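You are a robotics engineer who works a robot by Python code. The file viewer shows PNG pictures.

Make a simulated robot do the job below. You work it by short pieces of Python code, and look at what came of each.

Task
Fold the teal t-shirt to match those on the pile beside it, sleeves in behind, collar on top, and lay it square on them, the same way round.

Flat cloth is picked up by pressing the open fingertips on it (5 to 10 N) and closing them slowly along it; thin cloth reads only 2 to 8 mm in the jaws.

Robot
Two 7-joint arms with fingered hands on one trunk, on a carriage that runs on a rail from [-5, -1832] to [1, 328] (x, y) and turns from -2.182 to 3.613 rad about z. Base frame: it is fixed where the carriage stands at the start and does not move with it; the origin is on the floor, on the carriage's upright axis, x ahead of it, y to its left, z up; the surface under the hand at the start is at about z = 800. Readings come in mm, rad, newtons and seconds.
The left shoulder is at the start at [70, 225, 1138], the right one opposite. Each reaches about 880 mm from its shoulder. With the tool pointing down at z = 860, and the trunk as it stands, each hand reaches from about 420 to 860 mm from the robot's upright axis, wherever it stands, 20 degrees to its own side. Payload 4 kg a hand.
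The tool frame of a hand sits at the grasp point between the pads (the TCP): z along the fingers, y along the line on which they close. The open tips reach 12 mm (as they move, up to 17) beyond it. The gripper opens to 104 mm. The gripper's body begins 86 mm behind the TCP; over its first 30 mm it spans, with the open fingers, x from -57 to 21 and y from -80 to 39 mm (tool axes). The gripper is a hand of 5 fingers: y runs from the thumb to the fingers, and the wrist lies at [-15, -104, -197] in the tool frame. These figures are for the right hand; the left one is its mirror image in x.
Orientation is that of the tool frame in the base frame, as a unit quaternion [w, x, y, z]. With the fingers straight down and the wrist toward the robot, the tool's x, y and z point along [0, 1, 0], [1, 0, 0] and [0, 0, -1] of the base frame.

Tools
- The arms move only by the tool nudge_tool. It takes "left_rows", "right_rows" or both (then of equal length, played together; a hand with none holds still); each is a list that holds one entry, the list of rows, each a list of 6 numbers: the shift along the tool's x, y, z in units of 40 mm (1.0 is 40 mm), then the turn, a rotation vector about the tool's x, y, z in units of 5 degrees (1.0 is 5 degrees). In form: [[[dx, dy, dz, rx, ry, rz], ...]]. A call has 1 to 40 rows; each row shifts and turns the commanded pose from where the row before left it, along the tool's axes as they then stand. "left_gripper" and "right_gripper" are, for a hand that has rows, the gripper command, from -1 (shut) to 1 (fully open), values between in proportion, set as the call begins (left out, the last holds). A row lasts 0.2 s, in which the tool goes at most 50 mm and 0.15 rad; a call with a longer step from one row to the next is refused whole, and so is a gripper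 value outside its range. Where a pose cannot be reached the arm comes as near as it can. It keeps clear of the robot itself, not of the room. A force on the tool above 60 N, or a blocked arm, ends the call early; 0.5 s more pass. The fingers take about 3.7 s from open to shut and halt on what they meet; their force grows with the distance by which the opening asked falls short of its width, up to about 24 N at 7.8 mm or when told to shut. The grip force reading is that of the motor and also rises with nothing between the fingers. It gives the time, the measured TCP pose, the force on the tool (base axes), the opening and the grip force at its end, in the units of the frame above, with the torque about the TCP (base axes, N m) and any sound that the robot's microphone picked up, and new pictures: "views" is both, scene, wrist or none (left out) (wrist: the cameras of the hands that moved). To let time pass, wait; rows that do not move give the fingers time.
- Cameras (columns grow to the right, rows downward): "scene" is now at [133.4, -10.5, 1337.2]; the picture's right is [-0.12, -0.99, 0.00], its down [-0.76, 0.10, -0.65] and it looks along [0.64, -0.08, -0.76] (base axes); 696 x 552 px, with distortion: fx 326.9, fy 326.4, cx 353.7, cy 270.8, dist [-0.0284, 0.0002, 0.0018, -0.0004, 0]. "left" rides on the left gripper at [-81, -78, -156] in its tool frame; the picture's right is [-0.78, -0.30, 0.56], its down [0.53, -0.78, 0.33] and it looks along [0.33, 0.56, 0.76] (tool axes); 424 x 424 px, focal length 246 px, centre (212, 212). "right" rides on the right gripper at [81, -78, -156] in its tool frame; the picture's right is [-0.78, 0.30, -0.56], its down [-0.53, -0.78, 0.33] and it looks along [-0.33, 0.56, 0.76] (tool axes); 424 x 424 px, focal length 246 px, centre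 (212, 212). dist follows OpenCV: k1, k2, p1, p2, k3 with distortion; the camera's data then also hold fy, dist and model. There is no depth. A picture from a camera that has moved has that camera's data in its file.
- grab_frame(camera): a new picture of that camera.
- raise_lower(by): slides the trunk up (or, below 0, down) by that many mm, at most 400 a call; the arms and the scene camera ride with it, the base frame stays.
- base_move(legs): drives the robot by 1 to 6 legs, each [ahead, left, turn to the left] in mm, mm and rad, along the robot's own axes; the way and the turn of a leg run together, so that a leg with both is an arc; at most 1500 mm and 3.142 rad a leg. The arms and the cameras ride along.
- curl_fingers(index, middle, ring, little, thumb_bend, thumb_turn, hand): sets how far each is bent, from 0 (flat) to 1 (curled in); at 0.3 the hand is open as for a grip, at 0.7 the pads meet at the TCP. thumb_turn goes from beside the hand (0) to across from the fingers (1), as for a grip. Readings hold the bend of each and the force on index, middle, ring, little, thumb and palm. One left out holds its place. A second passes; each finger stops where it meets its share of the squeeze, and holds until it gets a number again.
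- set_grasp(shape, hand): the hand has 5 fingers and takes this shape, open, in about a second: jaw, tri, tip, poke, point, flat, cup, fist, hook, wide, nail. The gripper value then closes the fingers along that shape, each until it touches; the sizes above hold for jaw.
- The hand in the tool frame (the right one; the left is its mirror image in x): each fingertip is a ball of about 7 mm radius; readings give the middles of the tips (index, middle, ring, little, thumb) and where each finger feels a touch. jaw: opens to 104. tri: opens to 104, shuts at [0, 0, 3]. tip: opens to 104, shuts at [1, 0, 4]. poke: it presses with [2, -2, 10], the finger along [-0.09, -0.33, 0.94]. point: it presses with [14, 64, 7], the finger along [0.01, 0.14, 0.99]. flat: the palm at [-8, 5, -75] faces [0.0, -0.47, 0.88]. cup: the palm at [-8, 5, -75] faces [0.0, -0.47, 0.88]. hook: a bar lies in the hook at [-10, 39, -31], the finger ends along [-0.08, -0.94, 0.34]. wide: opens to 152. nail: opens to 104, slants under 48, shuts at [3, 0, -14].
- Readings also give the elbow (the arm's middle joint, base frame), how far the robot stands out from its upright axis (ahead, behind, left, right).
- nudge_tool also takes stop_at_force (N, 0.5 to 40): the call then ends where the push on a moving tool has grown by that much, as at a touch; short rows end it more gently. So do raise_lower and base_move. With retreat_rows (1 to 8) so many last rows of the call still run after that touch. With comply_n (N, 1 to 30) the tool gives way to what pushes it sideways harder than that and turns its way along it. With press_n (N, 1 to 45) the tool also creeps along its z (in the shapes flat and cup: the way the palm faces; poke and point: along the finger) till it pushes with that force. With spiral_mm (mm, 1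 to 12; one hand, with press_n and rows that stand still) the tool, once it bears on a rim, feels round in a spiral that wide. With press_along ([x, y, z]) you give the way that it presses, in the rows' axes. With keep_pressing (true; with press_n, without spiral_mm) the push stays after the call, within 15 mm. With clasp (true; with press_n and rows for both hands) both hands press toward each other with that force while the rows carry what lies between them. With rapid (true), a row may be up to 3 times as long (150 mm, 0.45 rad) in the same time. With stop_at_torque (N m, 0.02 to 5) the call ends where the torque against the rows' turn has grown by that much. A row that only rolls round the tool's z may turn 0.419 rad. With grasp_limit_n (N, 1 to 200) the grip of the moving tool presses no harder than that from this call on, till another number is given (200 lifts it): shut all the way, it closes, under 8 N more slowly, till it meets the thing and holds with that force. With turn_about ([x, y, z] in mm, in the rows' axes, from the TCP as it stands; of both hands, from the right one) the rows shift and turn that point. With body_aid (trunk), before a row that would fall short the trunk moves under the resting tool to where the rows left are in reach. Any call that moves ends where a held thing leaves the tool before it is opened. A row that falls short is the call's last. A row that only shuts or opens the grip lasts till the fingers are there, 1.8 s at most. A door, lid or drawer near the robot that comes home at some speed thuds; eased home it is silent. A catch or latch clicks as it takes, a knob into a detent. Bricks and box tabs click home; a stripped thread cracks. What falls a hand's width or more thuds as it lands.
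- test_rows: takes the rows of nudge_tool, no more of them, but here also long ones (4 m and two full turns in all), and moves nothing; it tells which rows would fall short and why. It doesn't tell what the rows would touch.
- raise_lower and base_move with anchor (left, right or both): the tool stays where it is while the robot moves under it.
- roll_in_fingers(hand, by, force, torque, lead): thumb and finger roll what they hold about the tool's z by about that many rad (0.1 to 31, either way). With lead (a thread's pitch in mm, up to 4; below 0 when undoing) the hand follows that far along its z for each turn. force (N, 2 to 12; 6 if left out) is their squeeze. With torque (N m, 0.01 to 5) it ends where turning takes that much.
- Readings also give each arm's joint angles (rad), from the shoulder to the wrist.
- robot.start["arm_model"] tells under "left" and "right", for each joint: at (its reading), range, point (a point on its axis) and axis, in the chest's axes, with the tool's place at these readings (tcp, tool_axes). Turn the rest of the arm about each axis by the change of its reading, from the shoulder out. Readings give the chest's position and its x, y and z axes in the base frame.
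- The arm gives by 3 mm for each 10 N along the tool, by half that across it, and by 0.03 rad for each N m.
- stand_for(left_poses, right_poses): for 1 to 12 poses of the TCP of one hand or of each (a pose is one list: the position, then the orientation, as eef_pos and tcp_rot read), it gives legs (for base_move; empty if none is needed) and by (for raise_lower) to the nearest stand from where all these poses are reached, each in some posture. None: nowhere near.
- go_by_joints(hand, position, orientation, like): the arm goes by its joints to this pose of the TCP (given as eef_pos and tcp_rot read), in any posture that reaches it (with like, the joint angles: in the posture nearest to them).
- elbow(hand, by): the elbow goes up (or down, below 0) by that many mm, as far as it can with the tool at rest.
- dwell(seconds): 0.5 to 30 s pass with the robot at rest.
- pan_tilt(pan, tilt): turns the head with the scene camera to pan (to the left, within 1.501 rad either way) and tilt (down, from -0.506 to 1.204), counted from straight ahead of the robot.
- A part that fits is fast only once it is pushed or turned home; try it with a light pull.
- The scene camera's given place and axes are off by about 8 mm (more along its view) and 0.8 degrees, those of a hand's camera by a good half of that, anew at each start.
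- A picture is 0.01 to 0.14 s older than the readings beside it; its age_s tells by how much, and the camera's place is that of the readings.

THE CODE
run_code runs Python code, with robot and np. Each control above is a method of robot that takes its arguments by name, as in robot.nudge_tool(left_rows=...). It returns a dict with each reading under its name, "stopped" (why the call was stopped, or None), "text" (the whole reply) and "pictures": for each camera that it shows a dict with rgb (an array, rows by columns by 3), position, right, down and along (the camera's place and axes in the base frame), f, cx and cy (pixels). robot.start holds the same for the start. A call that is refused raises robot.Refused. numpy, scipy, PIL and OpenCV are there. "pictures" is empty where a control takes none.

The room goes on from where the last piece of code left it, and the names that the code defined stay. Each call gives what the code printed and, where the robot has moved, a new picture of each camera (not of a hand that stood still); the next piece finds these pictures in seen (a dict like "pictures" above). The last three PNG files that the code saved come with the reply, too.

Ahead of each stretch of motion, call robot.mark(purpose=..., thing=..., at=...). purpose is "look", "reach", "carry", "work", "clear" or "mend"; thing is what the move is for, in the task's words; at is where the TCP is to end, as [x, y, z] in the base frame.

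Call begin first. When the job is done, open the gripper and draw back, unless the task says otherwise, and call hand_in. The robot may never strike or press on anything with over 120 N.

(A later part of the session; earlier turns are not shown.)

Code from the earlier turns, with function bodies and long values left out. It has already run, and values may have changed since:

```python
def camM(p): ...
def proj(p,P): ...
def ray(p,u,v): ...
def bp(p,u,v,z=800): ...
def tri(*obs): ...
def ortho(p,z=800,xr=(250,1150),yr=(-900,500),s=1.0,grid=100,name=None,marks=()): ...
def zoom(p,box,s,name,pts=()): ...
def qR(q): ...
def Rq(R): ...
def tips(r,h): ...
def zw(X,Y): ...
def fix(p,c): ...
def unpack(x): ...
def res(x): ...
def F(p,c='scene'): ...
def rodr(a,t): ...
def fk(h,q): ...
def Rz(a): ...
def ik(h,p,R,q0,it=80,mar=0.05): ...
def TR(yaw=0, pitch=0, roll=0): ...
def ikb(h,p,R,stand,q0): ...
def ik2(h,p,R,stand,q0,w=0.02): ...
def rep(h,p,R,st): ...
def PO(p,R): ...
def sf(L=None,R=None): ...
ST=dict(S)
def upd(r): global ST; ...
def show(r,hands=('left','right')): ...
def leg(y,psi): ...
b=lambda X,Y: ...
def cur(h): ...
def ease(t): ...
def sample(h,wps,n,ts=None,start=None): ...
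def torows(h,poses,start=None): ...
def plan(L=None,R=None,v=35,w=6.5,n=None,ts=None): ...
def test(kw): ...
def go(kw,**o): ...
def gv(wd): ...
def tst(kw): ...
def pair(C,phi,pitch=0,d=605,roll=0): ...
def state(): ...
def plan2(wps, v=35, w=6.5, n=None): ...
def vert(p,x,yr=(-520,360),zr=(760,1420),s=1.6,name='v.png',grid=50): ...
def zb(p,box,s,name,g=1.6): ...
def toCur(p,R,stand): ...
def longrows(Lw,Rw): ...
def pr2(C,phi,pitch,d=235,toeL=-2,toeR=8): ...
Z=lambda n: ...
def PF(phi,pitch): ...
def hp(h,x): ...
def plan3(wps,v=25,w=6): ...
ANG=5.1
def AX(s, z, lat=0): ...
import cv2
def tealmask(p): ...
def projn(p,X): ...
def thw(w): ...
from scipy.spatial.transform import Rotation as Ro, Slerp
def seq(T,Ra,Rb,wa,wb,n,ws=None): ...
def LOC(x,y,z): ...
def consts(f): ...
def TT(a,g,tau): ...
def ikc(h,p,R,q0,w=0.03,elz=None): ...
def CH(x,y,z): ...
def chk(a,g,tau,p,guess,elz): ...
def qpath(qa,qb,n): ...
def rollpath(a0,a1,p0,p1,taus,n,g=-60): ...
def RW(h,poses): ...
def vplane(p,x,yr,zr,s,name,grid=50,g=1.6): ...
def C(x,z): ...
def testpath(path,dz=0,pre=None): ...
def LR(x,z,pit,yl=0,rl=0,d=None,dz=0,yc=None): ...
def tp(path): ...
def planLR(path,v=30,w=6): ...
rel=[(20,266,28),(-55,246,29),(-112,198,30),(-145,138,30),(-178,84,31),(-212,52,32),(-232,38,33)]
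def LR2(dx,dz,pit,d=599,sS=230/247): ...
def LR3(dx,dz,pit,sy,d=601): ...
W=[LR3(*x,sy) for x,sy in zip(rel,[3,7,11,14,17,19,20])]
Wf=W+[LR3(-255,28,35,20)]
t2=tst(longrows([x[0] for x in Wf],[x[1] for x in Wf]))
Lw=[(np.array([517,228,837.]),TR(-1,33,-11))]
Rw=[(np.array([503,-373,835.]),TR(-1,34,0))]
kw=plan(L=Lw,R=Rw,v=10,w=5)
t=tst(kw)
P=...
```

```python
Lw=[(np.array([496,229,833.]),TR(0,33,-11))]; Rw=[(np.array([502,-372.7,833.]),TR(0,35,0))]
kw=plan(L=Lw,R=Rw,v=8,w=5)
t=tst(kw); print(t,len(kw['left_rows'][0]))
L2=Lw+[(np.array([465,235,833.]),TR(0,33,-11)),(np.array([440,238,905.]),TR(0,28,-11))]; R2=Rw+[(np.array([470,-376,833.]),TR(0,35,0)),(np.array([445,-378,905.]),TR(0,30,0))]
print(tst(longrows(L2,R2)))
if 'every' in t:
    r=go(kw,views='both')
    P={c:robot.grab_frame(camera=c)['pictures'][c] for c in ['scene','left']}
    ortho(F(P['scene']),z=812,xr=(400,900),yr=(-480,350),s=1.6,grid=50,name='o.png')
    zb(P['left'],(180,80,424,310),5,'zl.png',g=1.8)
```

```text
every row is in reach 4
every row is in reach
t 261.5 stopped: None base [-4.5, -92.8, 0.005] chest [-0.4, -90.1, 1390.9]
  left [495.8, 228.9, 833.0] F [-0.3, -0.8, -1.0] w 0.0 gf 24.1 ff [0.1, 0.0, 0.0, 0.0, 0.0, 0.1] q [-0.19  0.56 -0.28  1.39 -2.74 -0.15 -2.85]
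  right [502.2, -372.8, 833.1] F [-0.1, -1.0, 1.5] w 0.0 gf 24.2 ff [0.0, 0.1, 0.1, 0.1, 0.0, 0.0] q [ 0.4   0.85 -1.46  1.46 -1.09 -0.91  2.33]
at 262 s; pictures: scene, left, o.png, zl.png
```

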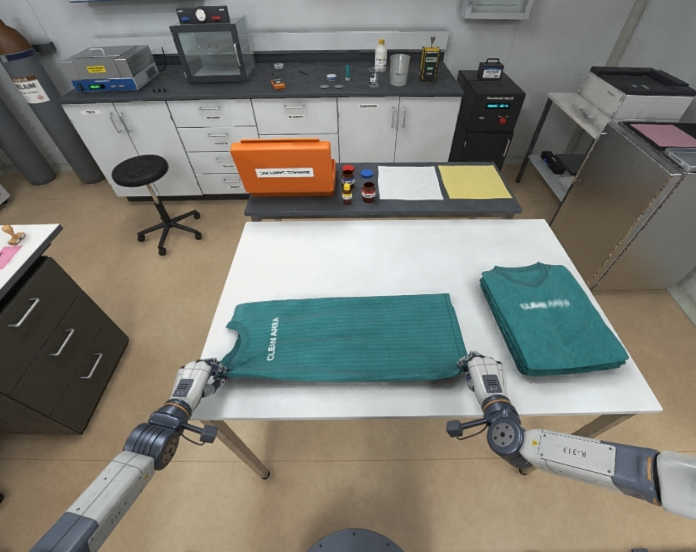

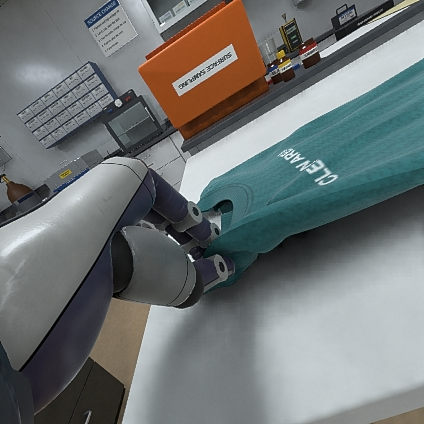

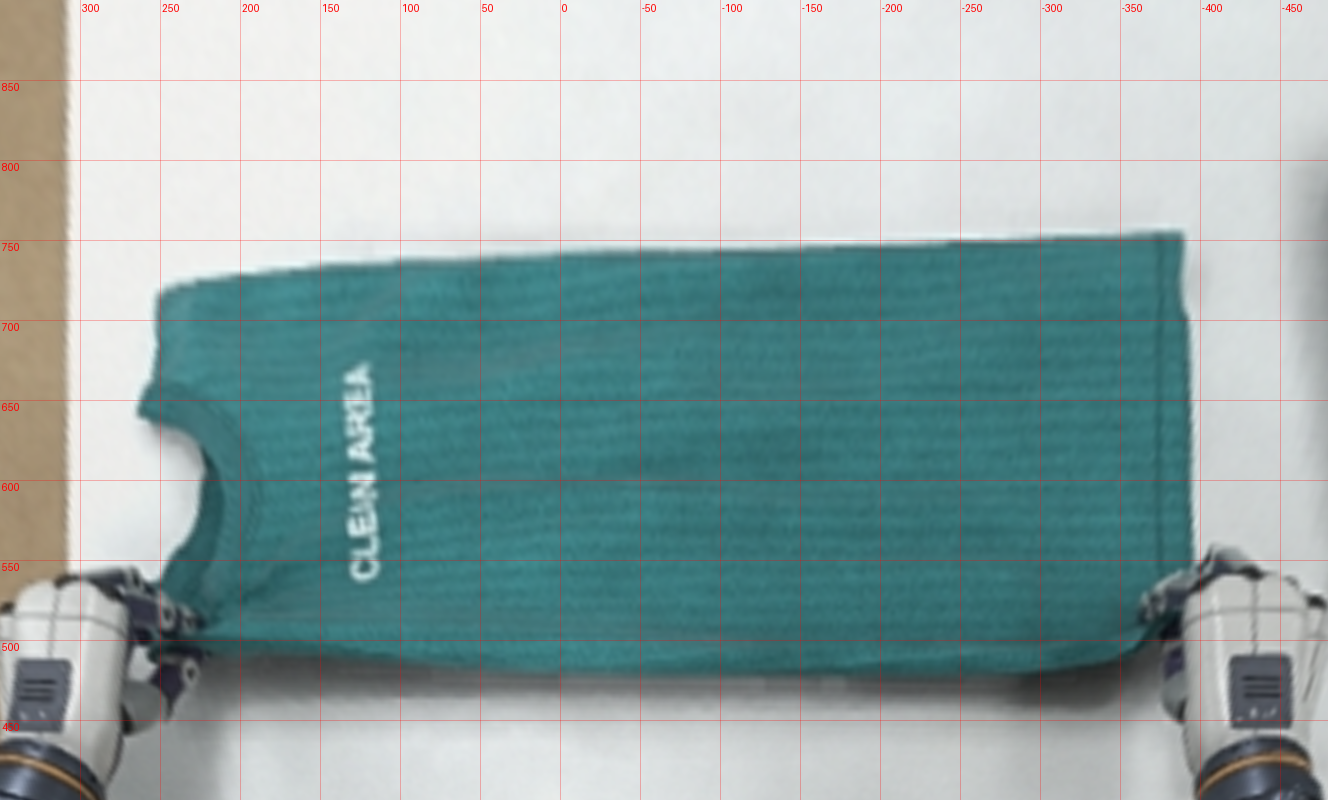

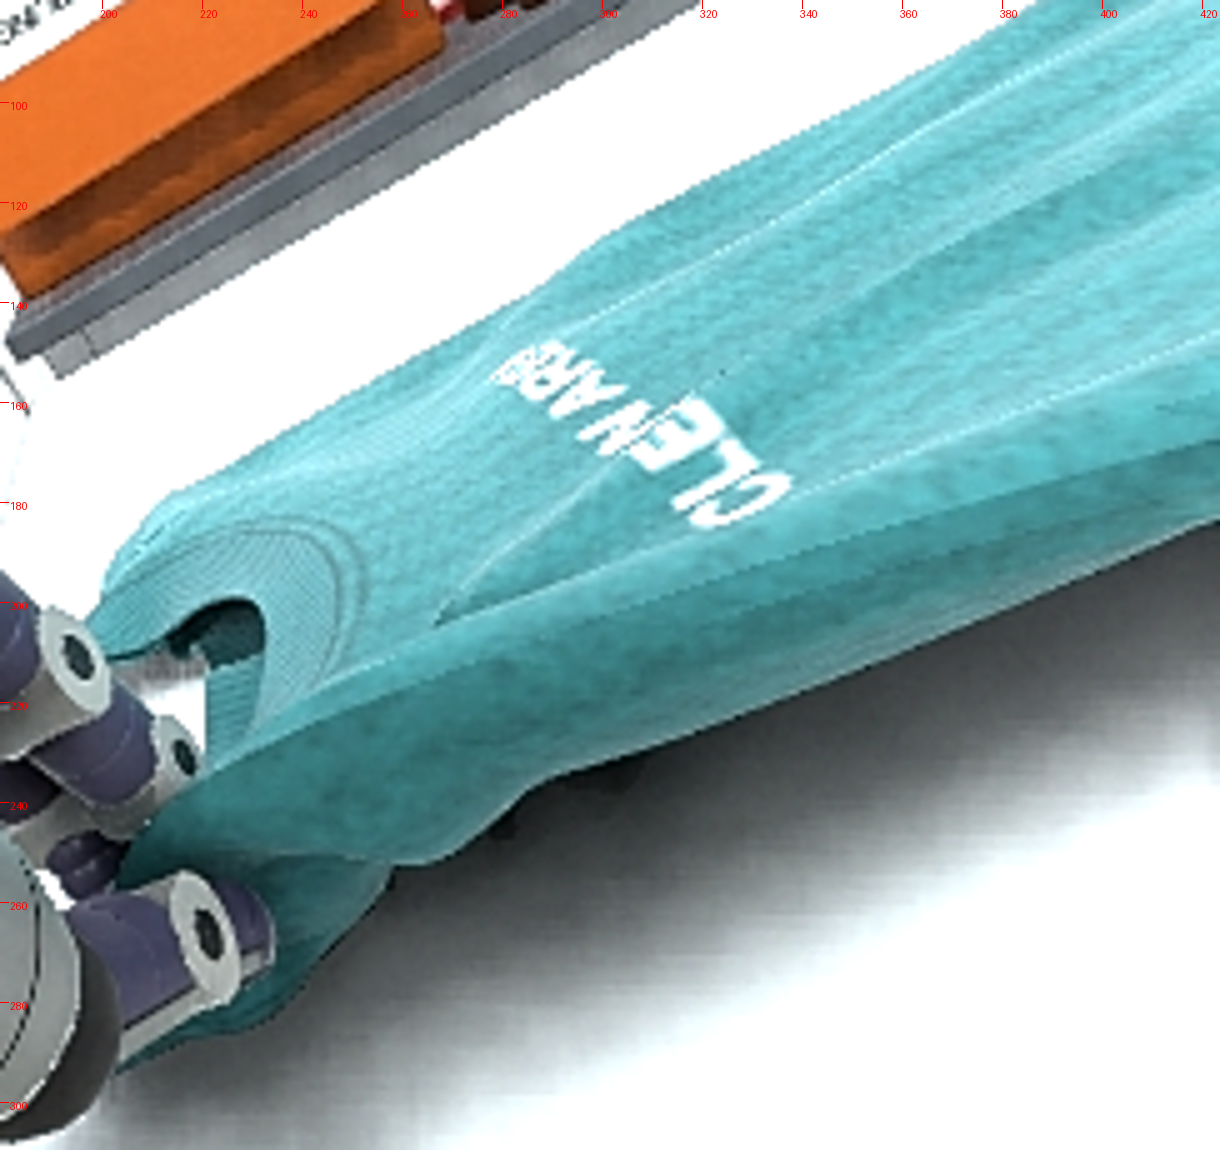

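```python
L2=[(np.array([466,233,832.]),TR(0,33,-11)),(np.array([444,236,850.]),TR(0,32,-11)),(np.array([436,236,910.]),TR(0,27,-11))]
R2=[(np.array([472,-376,832.]),TR(0,35,0)),(np.array([448,-378,850.]),TR(0,34,0)),(np.array([440,-378,910.]),TR(0,28,0))]
kw=plan(L=L2,R=R2,v=14,w=5)
z6=[[0.0]*6]*6
kw={k:[z6+[list(map(float,x)) for x in v[0]]] for k,v in kw.items()}
t=tst(kw); print(t,len(kw['left_rows'][0]))
if 'every' in t:
    robot.mark(purpose='clear',thing='teal t-shirt: let go of the folded strip',at=list(L2[-1][0]))
    r=go(kw,left_gripper=gv(34),right_gripper=gv(34),views='both')
    P={c:robot.grab_frame(camera=c)['pictures'][c] for c in ['scene','left','right']}
    ortho(F(P['scene']),z=812,xr=(400,900),yr=(-480,350),s=1.6,grid=50,name='o.png')
    zb(P['left'],(180,120,424,350),5,'zl.png',g=1.8)
    zb(P['right'],(0,120,250,370),4,'zr.png',g=1.6)
```

```text
every row is in reach 19
t 266.7 stopped: None base [-4.5, -92.8, 0.005] chest [-0.3, -89.9, 1389.7]
  left [436.2, 236.2, 910.6] F [-0.7, -0.5, -0.8] w 34.4 gf 0.0 ff [0.1, 0.1, 0.0, 0.0, 0.0, 0.1] q [-0.49  0.63 -0.03  1.84 -2.7   0.16 -2.84]
  right [440.2, -377.6, 911.0] F [-0.1, -1.2, 1.2] w 35.6 gf 0.0 ff [0.0, 0.0, 0.1, 0.0, 0.0, 0.0] q [ 0.38  1.12 -1.45  1.94 -0.81 -0.96  2.05]
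at 267 s; pictures: scene, right, left, o.png, zl.png, zr.png
```

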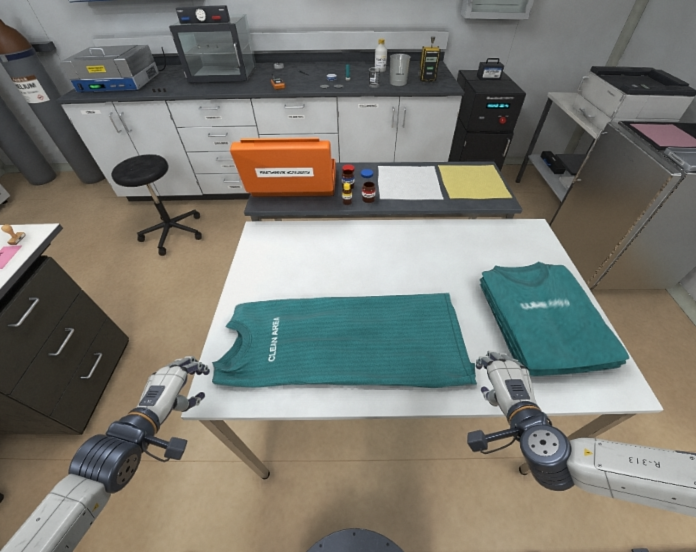

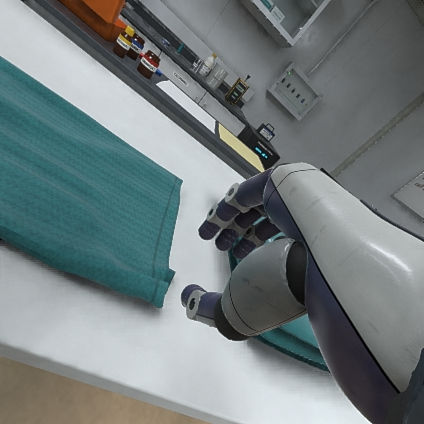

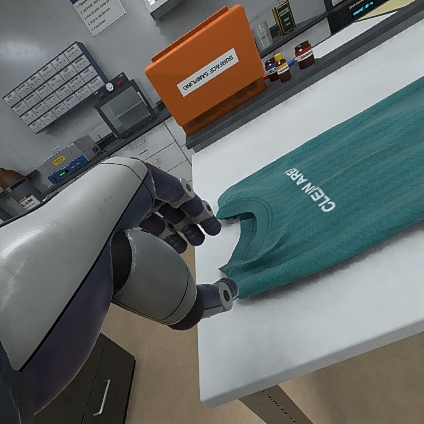

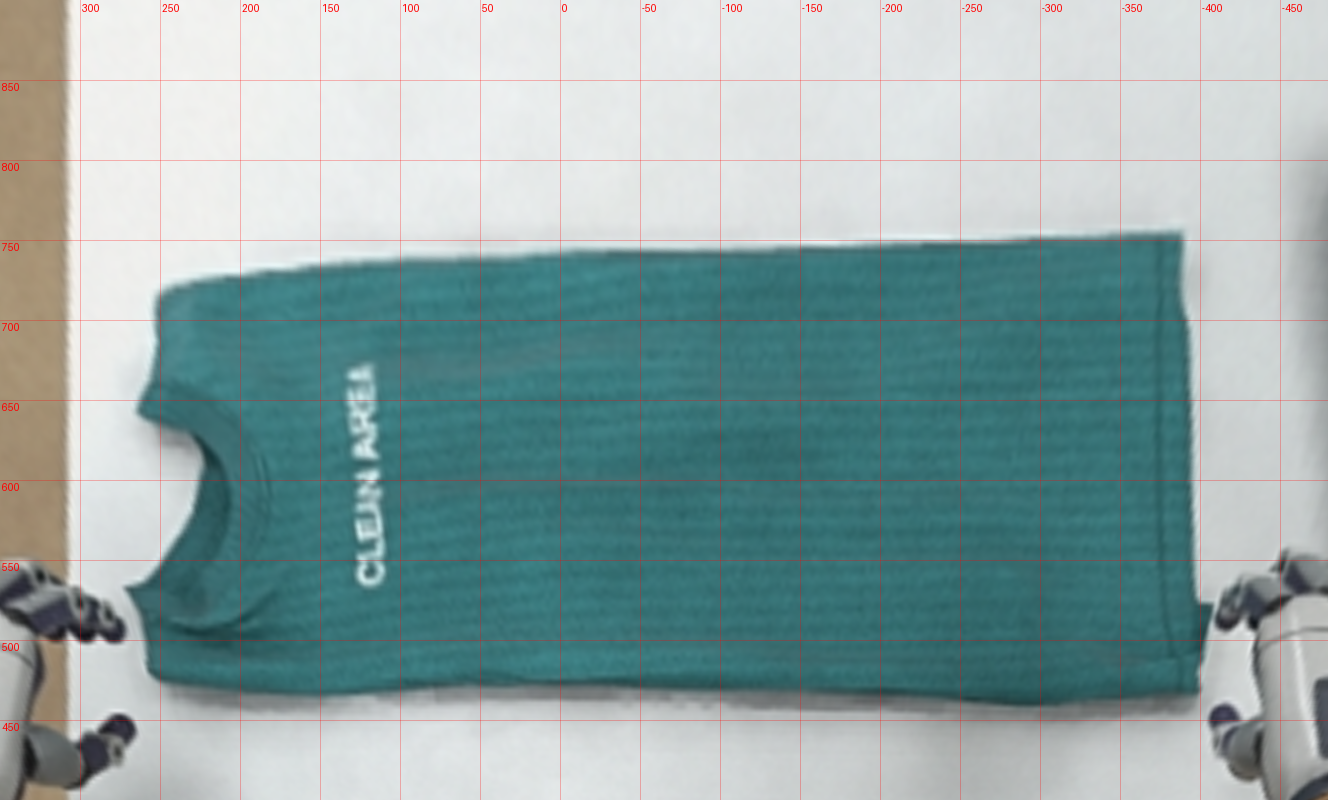

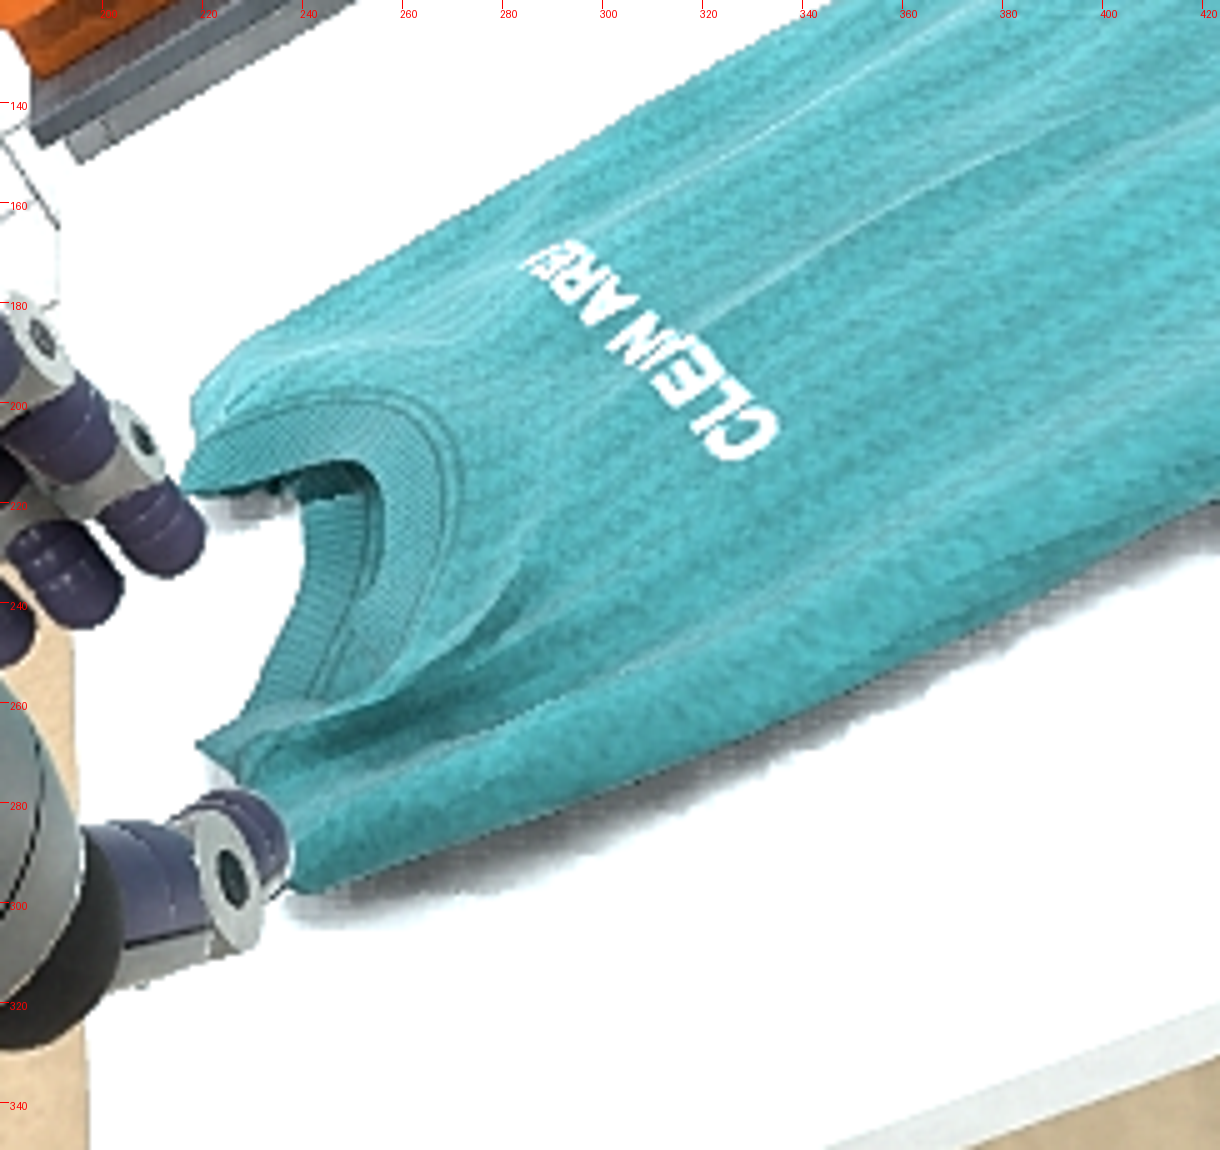

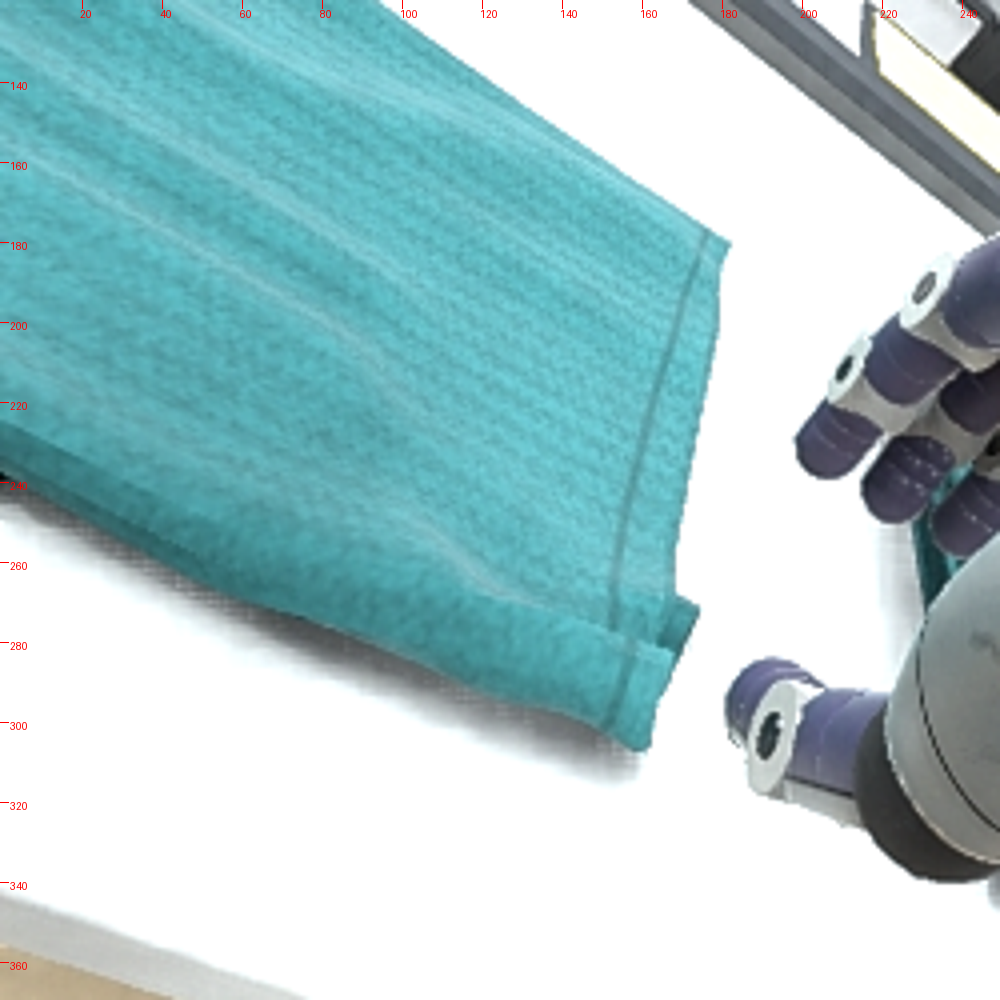

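```python
ps,pl,pr=F(P['scene']),F(P['left'],'left'),F(P['right'],'right')
ortho(ps,z=855,xr=(440,900),yr=(-840,-440),s=2.2,grid=50,name='op.png')
def enh(p):
    q=dict(p); g=p['rgb'][...,1].astype(np.float32)
    g=cv2.GaussianBlur(g,(0,0),1.3); m=tealmask(p).astype(np.float32)
    b=cv2.GaussianBlur(g*m,(0,0),25)/np.maximum(cv2.GaussianBlur(m,(0,0),25),1e-3)
    o=np.clip(128+(g-b)*9,0,255).astype(np.uint8); q['rgb']=np.stack([o]*3,-1); return q
ortho(enh(pr),z=812,xr=(420,800),yr=(-420,100),s=2.2,grid=50,name='or.png')
ortho(enh(ps),z=812,xr=(420,800),yr=(-420,300),s=1.8,grid=50,name='os.png')
```

```text
at 267 s; pictures: op.png, or.png, os.png
```

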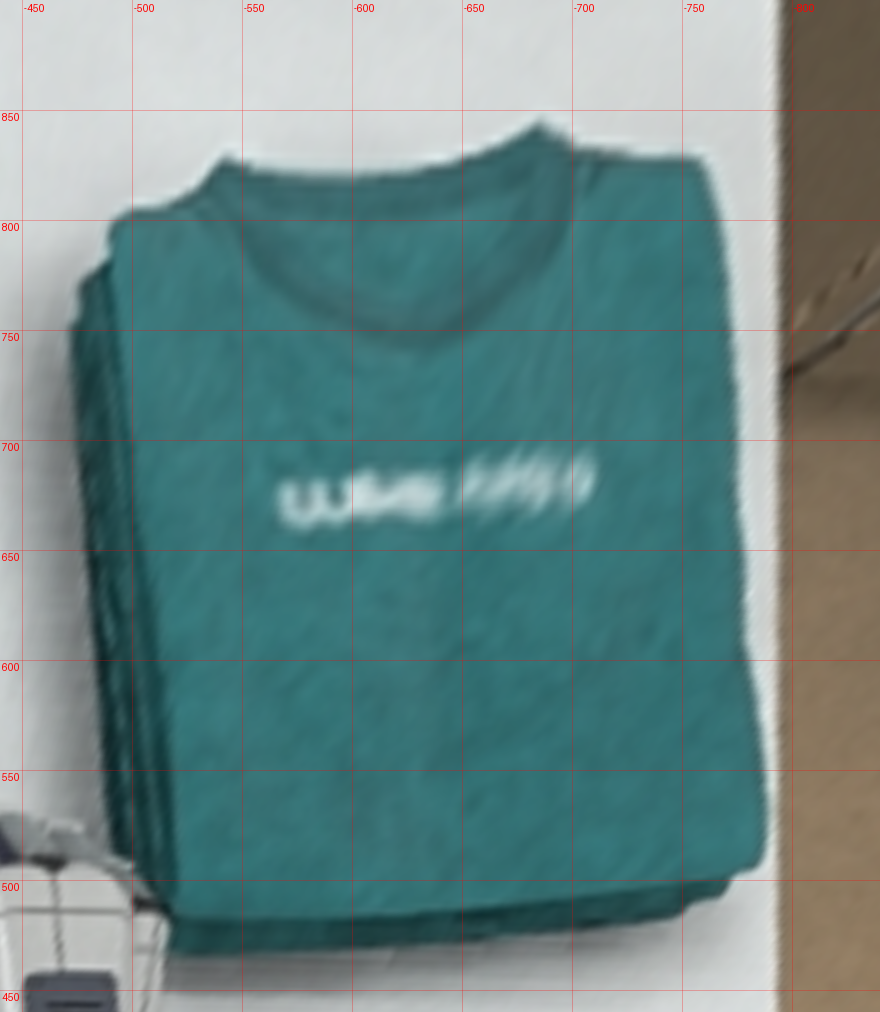

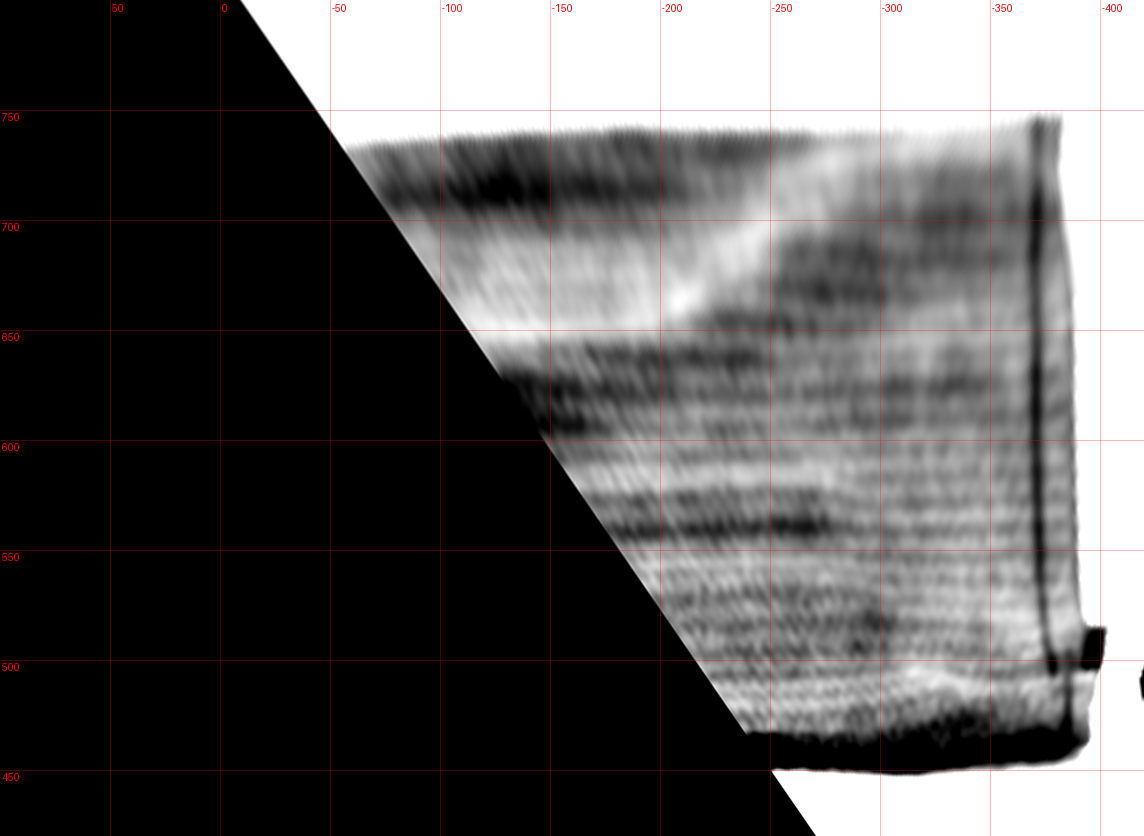

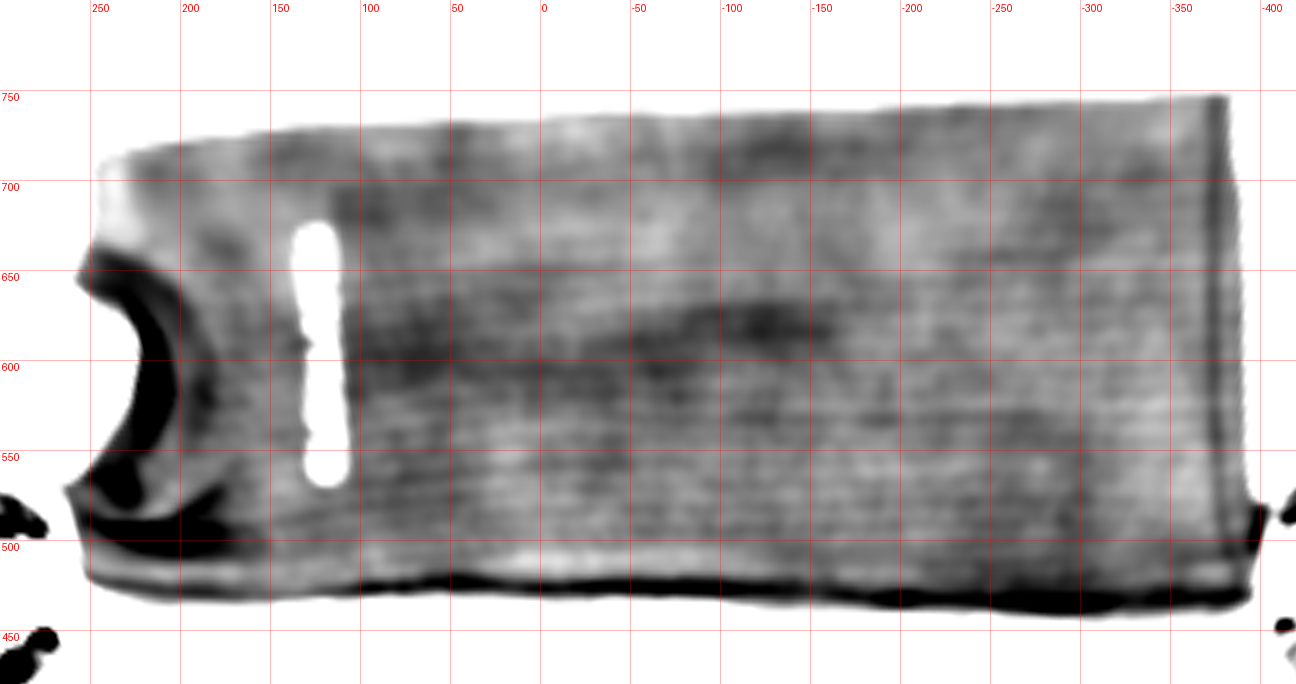

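```python
PHI=91.7; MC=np.array([605,-73,815.]); SP=136; TOE=13; ROL=9
def MP(h,C=MC,phi=PHI,pit=1.0,sp=SP):
    s=1 if h=='left' else -1
    Fm=PF(phi,pit); F0=PF(0,0)
    Rl=F0.T@TR(-s*TOE,0,-s*ROL)
    lat=np.array([-np.sin(np.radians(phi)),np.cos(np.radians(phi)),0])
    return np.array(C,float)+s*lat*sp/2, Fm@Rl
print(np.round(PF(0,0),2)); print(np.round(PF(0,30),2))
for h in ['left','right']:
    p,R=MP(h); print(h,np.round(p),np.round(R,2),'cam',np.round(p+R@np.array([-81 if h=='left' else 81,-78,-156])))
def ikw(h,p,R,st,q0,elz=None):
    y,psi,cz=st; Rb=Ro.from_euler('z',psi,degrees=True).as_matrix()
    return ikc(h,Rb.T@(p-np.array([-1,y,cz])),Rb.T@R,np.array(q0,float),w=0.02,elz=elz)
QF=np.array([1.3,0.5,-1.0,1.5,-2.1,1.2,-1.6]); QR=np.array([1.3,0.5,-1.0,1.2,1.4,-1.1,-0.6])
for cz in [1160,1220,1260]:
  for y,psi in [(-248,31),(-300,31),(-200,25),(-250,20),(-300,25),(-330,35),(-200,35),(-150,25)]:
    o=[]
    for h,q0_ in [('left',QF),('right',QR)]:
        q,e,er,pts=ikw(h,*MP(h),(y,psi,cz),q0_)
        o.append('%s e%d q%s'%(h[0],e,np.round(q,1)))
    print(cz,y,psi,' | '.join(o))
```

```text
[[1. 0. 0.]
 [0. 1. 0.]
 [0. 0. 1.]]
[[ 0.87  0.   -0.5 ]
 [ 0.    1.    0.  ]
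 [ 0.5   0.    0.87]]
left [537. -75. 815.] [[-0.97  0.2   0.15]
 [ 0.2   0.98 -0.01]
 [-0.15  0.02 -0.99]] cam [ 576. -165.  980.]
right [673. -71. 815.] [[-0.96 -0.25 -0.15]
 [-0.25  0.97 -0.02]
 [ 0.15  0.02 -0.99]] cam [ 639. -163.  980.]
1160 -248 31 l e0 q[ 1.2 -0.2 -1.5  1.2 -2.6  1.8 -0.9] | r e0 q[ 1.1  0.4 -0.9  0.7  1.6 -1.4 -1.2]
1160 -300 31 l e0 q[ 1.2 -0.1 -1.5  1.2 -2.6  1.8 -1. ] | r e0 q[ 1.2  0.2 -0.9  0.3  1.6 -1.4 -1.3]
1160 -200 25 l e0 q[ 1.1 -0.2 -1.5  1.2 -2.6  1.9 -0.8] | r e0 q[ 1.2  0.3 -0.9  0.6  1.6 -1.4 -1.2]
1160 -250 20 l e0 q[ 1.1  0.  -1.5  1.4 -2.6  1.9 -0.8] | r e8 q[ 1.3 -0.  -0.9  0.1  1.6 -1.4 -1.4]
1160 -300 25 l e0 q[ 1.2  0.  -1.5  1.4 -2.6  1.8 -0.9] | r e8 q[ 1.3 -0.  -0.9  0.1  1.6 -1.3 -1.4]
1160 -330 35 l e0 q[ 1.2 -0.1 -1.5  1.2 -2.6  1.7 -1. ] | r e0 q[ 1.2  0.2 -0.9  0.3  1.6 -1.3 -1.2]
1160 -200 35 l e5 q[ 1.1 -0.4 -1.6  1.1 -2.6  1.8 -0.9] | r e0 q[ 1.   0.7 -0.9  0.9  1.7 -1.4 -1.1]
1160 -150 25 l e0 q[ 1.1 -0.3 -1.6  1.1 -2.6  1.9 -0.8] | r e0 q[ 1.1  0.5 -0.9  0.8  1.7 -1.4 -1.2]
1220 -248 31 l e0 q[ 1.1 -0.2 -1.6  1.1 -2.7  1.7 -0.9] | r e0 q[ 1.1  0.3 -0.9  0.4  1.6 -1.3 -1.4]
1220 -300 31 l e0 q[ 1.1 -0.1 -1.6  1.1 -2.7  1.7 -1. ] | r e6 q[ 1.2  0.1 -0.9  0.1  1.6 -1.3 -1.5]
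1220 -200 25 l e0 q[ 1.  -0.2 -1.6  1.1 -2.7  1.8 -0.8] | r e0 q[ 1.1  0.2 -0.9  0.3  1.6 -1.4 -1.5]
1220 -250 20 l e0 q[ 1.   0.  -1.5  1.3 -2.7  1.8 -0.8] | r e15 q[ 1.2 -0.  -0.9  0.1  1.6 -1.3 -1.5]
1220 -300 25 l e0 q[ 1.1  0.  -1.5  1.3 -2.7  1.7 -0.9] | r e16 q[ 1.2 -0.  -0.9  0.1  1.6 -1.2 -1.4]
1220 -330 35 l e0 q[ 1.1 -0.2 -1.6  1.1 -2.7  1.6 -1. ] | r e5 q[ 1.2  0.1 -0.9  0.1  1.6 -1.3 -1.4]
1220 -200 35 l e8 q[ 1.  -0.4 -1.6  1.  -2.8  1.7 -0.9] | r e0 q[ 1.   0.6 -0.9  0.8  1.7 -1.3 -1.2]
1220 -150 25 l e0 q[ 1.  -0.4 -1.6  1.  -2.7  1.8 -0.8] | r e0 q[ 1.1  0.4 -0.9  0.6  1.6 -1.4 -1.4]
1260 -248 31 l e0 q[ 1.  -0.3 -1.6  0.9 -2.7  1.6 -0.9] | r e3 q[ 1.1  0.2 -0.8  0.1  1.6 -1.3 -1.5]
1260 -300 31 l e0 q[ 1.  -0.2 -1.6  1.  -2.7  1.6 -1. ] | r e12 q[ 1.1  0.1 -0.9  0.1  1.6 -1.2 -1.5]
1260 -200 25 l e0 q[ 1.  -0.3 -1.6  1.  -2.7  1.7 -0.8] | r e5 q[ 1.1  0.1 -0.9  0.1  1.6 -1.3 -1.6]
1260 -250 20 l e0 q[ 1.  -0.  -1.5  1.2 -2.7  1.7 -0.8] | r e22 q[ 1.2 -0.  -0.9  0.1  1.6 -1.2 -1.5]
1260 -300 25 l e0 q[ 1.  -0.  -1.5  1.2 -2.7  1.7 -0.9] | r e23 q[ 1.2 -0.  -0.9  0.1  1.6 -1.1 -1.5]
1260 -330 35 l e0 q[ 1.  -0.2 -1.6  1.  -2.7  1.5 -1. ] | r e12 q[ 1.1  0.1 -0.9  0.1  1.6 -1.2 -1.5]
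1260 -200 35 l e11 q[ 0.9 -0.4 -1.6  0.9 -2.8  1.6 -0.9] | r e0 q[ 0.9  0.5 -0.9  0.6  1.7 -1.3 -1.4]
1260 -150 25 l e1 q[ 0.9 -0.4 -1.6  0.9 -2.8  1.7 -0.8] | r e0 q[ 1.1  0.3 -0.9  0.3  1.6 -1.4 -1.6]
at 267 s; pictures: none, as the robot has not moved
```

```python
S1=(-235,30,1190); S1h=(-235,30,1390); S2=(-701,5.1,1390); S2l=(-701,5.1,1270)
def both(C,phi,pit,st): return [toCur(*MP(h,C,phi,pit),st) for h in ('left','right')]
def chain(W): return tst(longrows([w[0] for w in W],[w[1] for w in W]))[:260]
pl0,Rl0=cur('left'); pr0,Rr0=cur('right')
mid=[(np.array([500,130,1050.]),TR(5,6,-10)),(np.array([520,-390,1050.]),TR(10,4,3))]
W=[mid,both(MC+[0,0,265],PHI,1,S1h),both(MC,PHI,1,S1)]
print(chain(W))
c30=np.array([np.cos(np.radians(30)),np.sin(np.radians(30)),0])
Cq=np.array([-1,-235,1226.])+c30*600
W2=W+[both(MC+[0,0,200],PHI,1,S1h),both(MC+[0,0,340],PHI-5,3,S1h),both(Cq,30,10,S1h)]
print(chain(W2))
print(AX(900,1242),ANG)
lay=[both(AX(900,1242),5.1,40,S2),both(AX(900,1122),5.1,40,S2l),both(AX(795,1114,3),5.1,36,S2l),both(AX(690,1056,3),5.1,33,S2l),both(AX(595,962,3),5.1,33,S2l),both(AX(532,897,2),5.1,33,S2l),both(AX(516,886,1),5.1,36,S2l),both(AX(455,890,1),5.1,36,S2l),both(AX(450,975,1),5.1,30,S2l)]
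print(chain(W2+lay))
```

```text
every row is in reach
every row is in reach
[ 900.    -620.587 1242.   ] 5.1
left hand would fall short: row 10, 11, 12, 13, 14, 15 (row 10: joint 5 at its end (1 is at the shoulder); short by 40.0 mm and 0.017 rad; another posture of the arm reaches the last pose; with body_aid the robot looks for a place from which the rows are in re
at 267 s; pictures: scene
```

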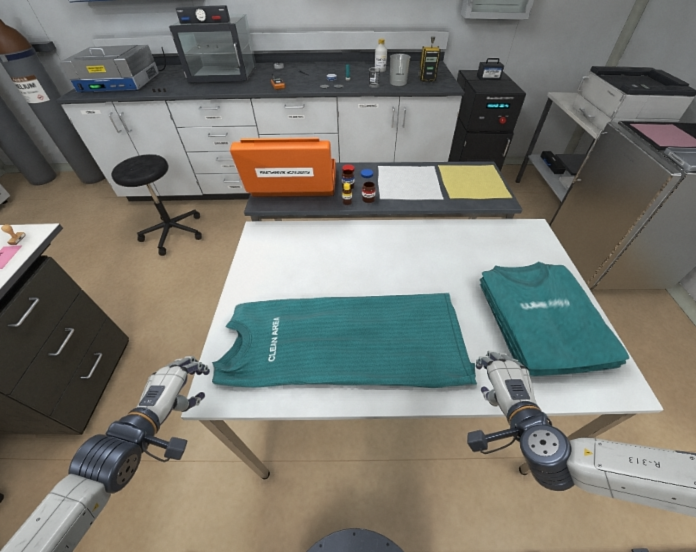

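```python
for cz in [1270,1200,1130]:
  for pit_ in [33,25]:
    st=(-701,5.1,cz)
    lay=[both(AX(900,1242),5.1,40,S2),both(AX(900,1122),5.1,40,S2l)]+[both(AX(s,z,2),5.1,pit_+dp,st) for s,z,dp in [(795,1114,3),(690,1056,0),(595,962,0),(532,897,0),(516,886,3),(455,890,3),(450,975,-3)]]
    print(cz,pit_,chain(W2+lay)[:150])
for s,z in [(690,1056),(595,962),(516,886)]:
  for cz in [1270,1130]:
    o=[]
    for elz in [-250,-150,-50,50]:
        q,e,er,pts=ikw('left',*MP('left',AX(s,z),5.1,33),(-701,5.1,cz),[1.2,0.6,-1.0,1.5,-2.1,0.6,-2.0],elz=elz)
        o.append('el%d %s'%(pts[3][2],np.round(q[4:],1)))
    print(s,z,cz,' | '.join(o))
```

```text
1270 33 left hand would fall short: row 10, 11, 12, 13, 14, 15 (row 10: joint 5 at its end (1 is at the shoulder); short by 40.0 mm and 0.017 rad; another pos
1270 25 left hand would fall short: row 11, 12, 13, 14, 15 (row 11: joint 5 at its end (1 is at the shoulder); short by 57.0 mm and 0.017 rad; another posture
1200 33 left hand would fall short: row 11, 12, 13, 14, 15 (row 11: joint 5 at its end (1 is at the shoulder); short by 80.0 mm and 0.017 rad; another posture
1200 25 left hand would fall short: row 12, 13, 14, 15 (row 12: joint 5 at its end (1 is at the shoulder); short by 81.0 mm and 0.017 rad; another posture of 
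1130 33 left hand would fall short: row 11, 12, 13, 14, 15 (row 11: joint 5 at its end (1 is at the shoulder); short by 12.0 mm and 0.0 rad; the last pose is 
1130 25 left hand would fall short: row 12, 13, 14, 15 (row 12: joint 5 at its end (1 is at the shoulder); short by 18.0 mm and 0.0 rad; another posture of th
690 1056 1270 el-176 [-2.8  0.9 -2.4] | el-133 [-2.8  0.9 -2.2] | el-80 [-2.8  0.8 -1.9] | el-29 [-2.8  0.8 -1.7]
690 1056 1130 el-188 [-2.8  1.3 -2.8] | el-143 [-2.7  1.2 -2.5] | el-49 [-2.6  1.  -2.2] | el45 [-2.6  0.9 -1.8]
595 962 1270 el-314 [-2.8  0.8 -3. ] | el-314 [-2.8  0.8 -3. ] | el-314 [-2.8  0.8 -3. ] | el-314 [-2.8  0.8 -3. ]
595 962 1130 el-148 [-2.8  1.2 -2.2] | el-102 [-2.8  1.1 -2. ] | el-43 [-2.8  1.1 -1.8] | el21 [-2.8  1.  -1.5]
516 886 1270 el-323 [-2.8  0.6 -3. ] | el-323 [-2.8  0.6 -3. ] | el-323 [-2.8  0.6 -3. ] | el-323 [-2.8  0.6 -3. ]
516 886 1130 el-324 [-2.8  1.1 -3. ] | el-324 [-2.8  1.1 -3. ] | el157 [-2.8  1.3 -0.7] | el157 [-2.8  1.3 -0.7]
at 267 s; pictures: scene
```

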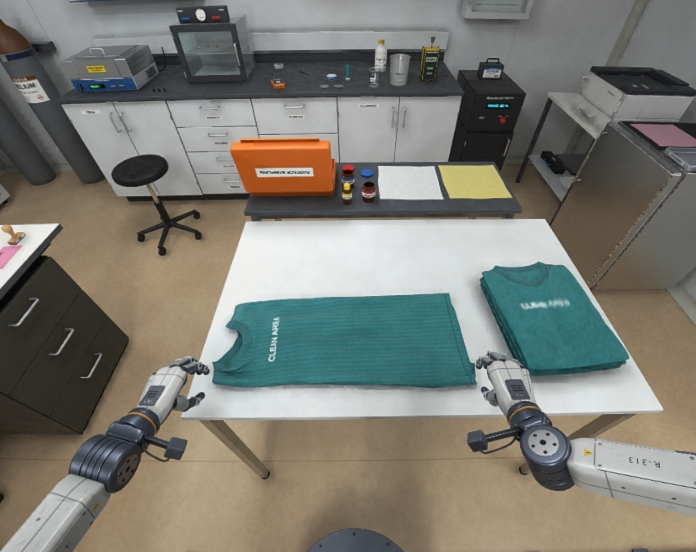

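```python
robot.mark(purpose='reach',thing='teal t-shirt: its middle, for the half fold',at=[605,-73,815])
r=robot.base_move(legs=[leg(-235,30)]); upd(r); show(r)
P={c:robot.grab_frame(camera=c)['pictures'][c] for c in ['scene']}
ortho(F(P['scene']),z=812,xr=(400,900),yr=(-480,350),s=1.6,grid=50,name='o.png',marks=[MP('left')[0][:2],MP('right')[0][:2]])
```

```text
t 268.7 stopped: None base [-1.6, -231.6, 0.526] chest [-0.9, -230.4, 1389.7]
  left [214.1, 270.4, 909.3] F [-0.1, -0.3, -0.5] w 34.4 gf 0.1 ff [0.0, 0.1, 0.1, 0.0, 0.1, 0.1] q [-0.49  0.63 -0.04  1.84 -2.7   0.15 -2.84]
  right [524.7, -259.7, 910.7] F [0.5, -0.8, 1.3] w 35.6 gf 0.0 ff [0.1, 0.1, 0.0, 0.1, 0.0, 0.0] q [ 0.38  1.12 -1.45  1.94 -0.81 -0.96  2.05]
at 269 s; pictures: scene, right, left, o.png
```

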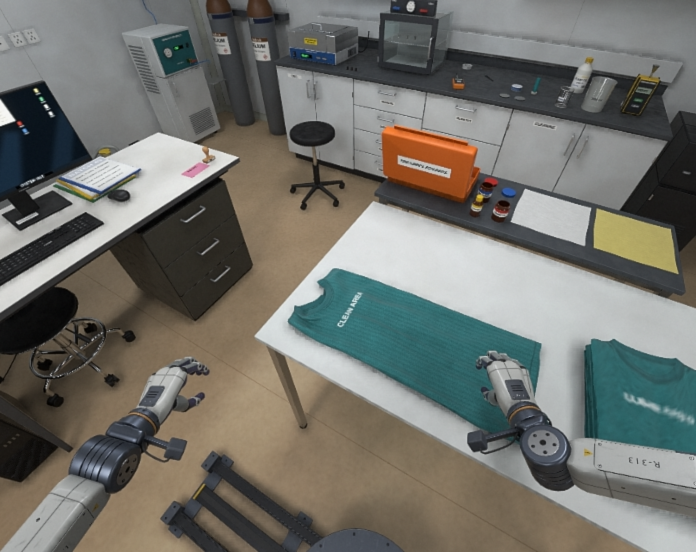

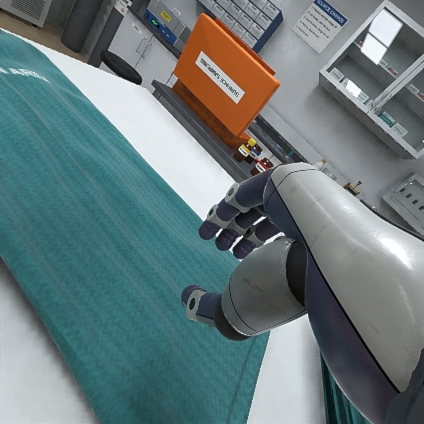

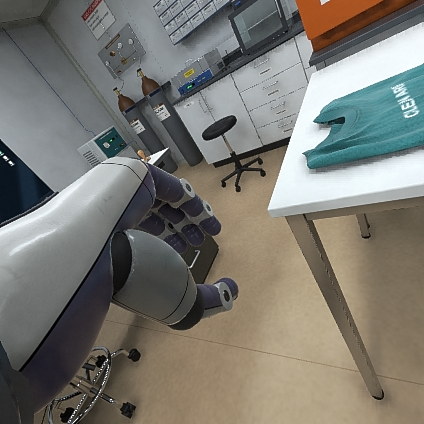

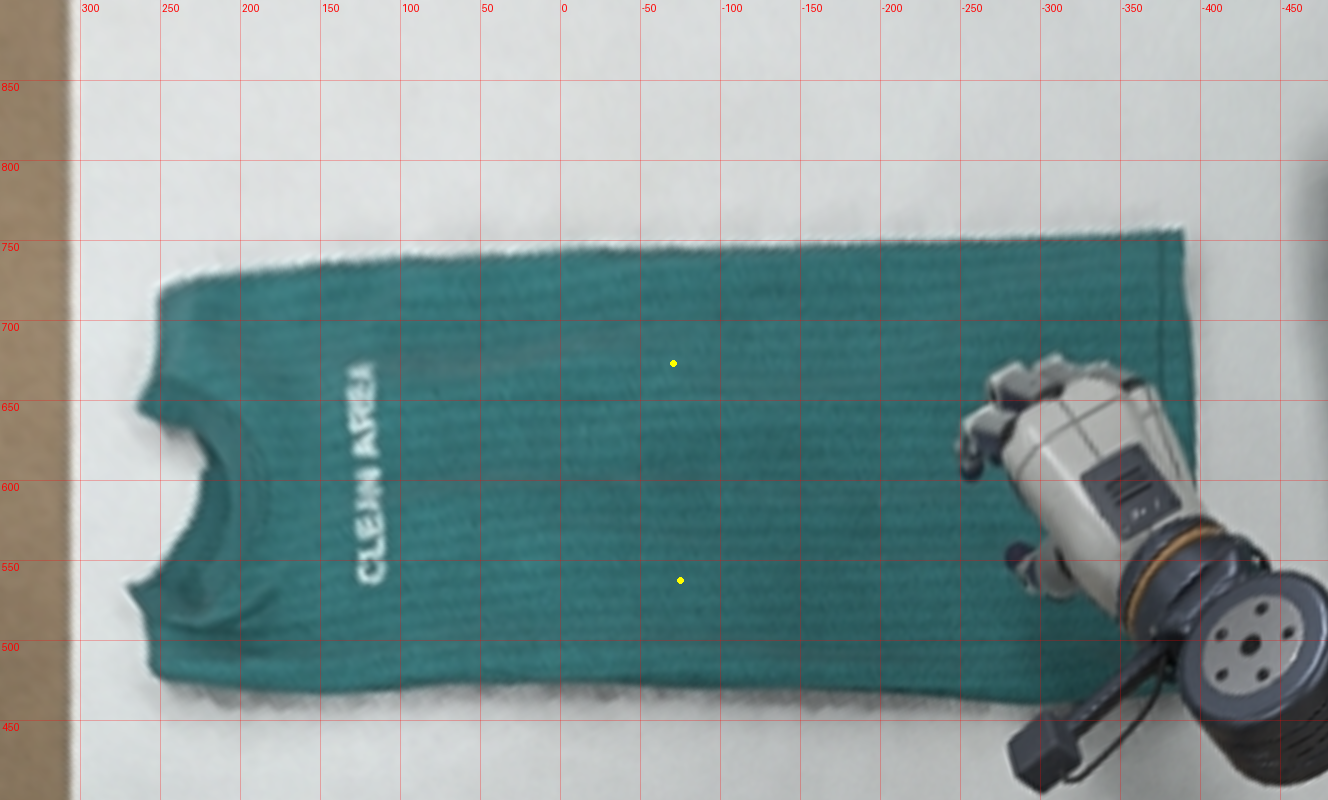

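```python
stc=(-230.4,np.degrees(0.526),1389.7)
Rb=Ro.from_euler('z',0.526).as_matrix(); Cb=np.array(ST['chest position'])
q0=np.array(ST['left_joint angles'])
pL,RL=MP('left',MC+[0,0,265])
for elz in [-200,-120]:
    q,e,er,pts=ikw('left',pL,RL,stc,[1.2,0.0,-1.2,1.5,0.6,-1.7,2.1],elz=elz); print(np.round(q,2),e,er,pts[3])
    for s in np.linspace(0,1,9):
        P_,R_,pts,_=fk('left',q0*(1-s)+q*s); w_=Cb+Rb@P_
        lin=cur('left')[0]*(1-s)+pL*s
        print('  ',np.round(w_),round(np.linalg.norm(w_-lin)),'cam',np.round(w_+Rb@R_@np.array([-81,-78,-156])))
    if elz==-200: qL=q
```

```text
[ 0.9  -0.31 -1.12  1.21 -0.   -1.98  1.89] 0.03213384036168995 0.0001980429580566494 [ 324.86   104.365 -191.076]
   [215. 270. 909.] 1 cam [ 112.  154. 1023.]
   [315. 230. 989.] 84 cam [ 162.  183. 1095.]
   [ 368.  244. 1070.] 151 cam [ 177.  233. 1090.]
   [ 394.  273. 1095.] 189 cam [ 223.  227. 1021.]
   [ 430.  267. 1069.] 193 cam [318. 143. 975.]
   [ 481.  207. 1035.] 167 cam [ 424.   25. 1005.]
   [ 527.  108. 1025.] 120 cam [ 506.  -72. 1091.]
   [ 547.    5. 1045.] 64 cam [ 557. -132. 1180.]
   [ 537.  -75. 1080.] 0 cam [ 576. -165. 1245.]
[ 1.19 -0.23 -1.48  1.21  0.54 -1.9   2.2 ] 0.007348380098969904 6.107361572005398e-05 [ 373.138  127.176 -120.639]
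   [215. 270. 909.] 1 cam [ 112.  154. 1023.]
   [329. 218. 996.] 100 cam [ 171.  185. 1101.]
   [ 394.  227. 1080.] 167 cam [ 202.  236. 1087.]
   [ 440.  246. 1099.] 194 cam [ 270.  210. 1016.]
   [ 496.  218. 1070.] 186 cam [369.  98. 991.]
   [ 549.  134. 1043.] 157 cam [ 454.  -33. 1046.]
   [ 573.   33. 1038.] 119 cam [ 514. -123. 1135.]
   [ 566.  -44. 1053.] 70 cam [ 556. -163. 1204.]
   [ 537.  -75. 1080.] 0 cam [ 576. -165. 1245.]
at 269 s; pictures: none, as the robot has not moved
```

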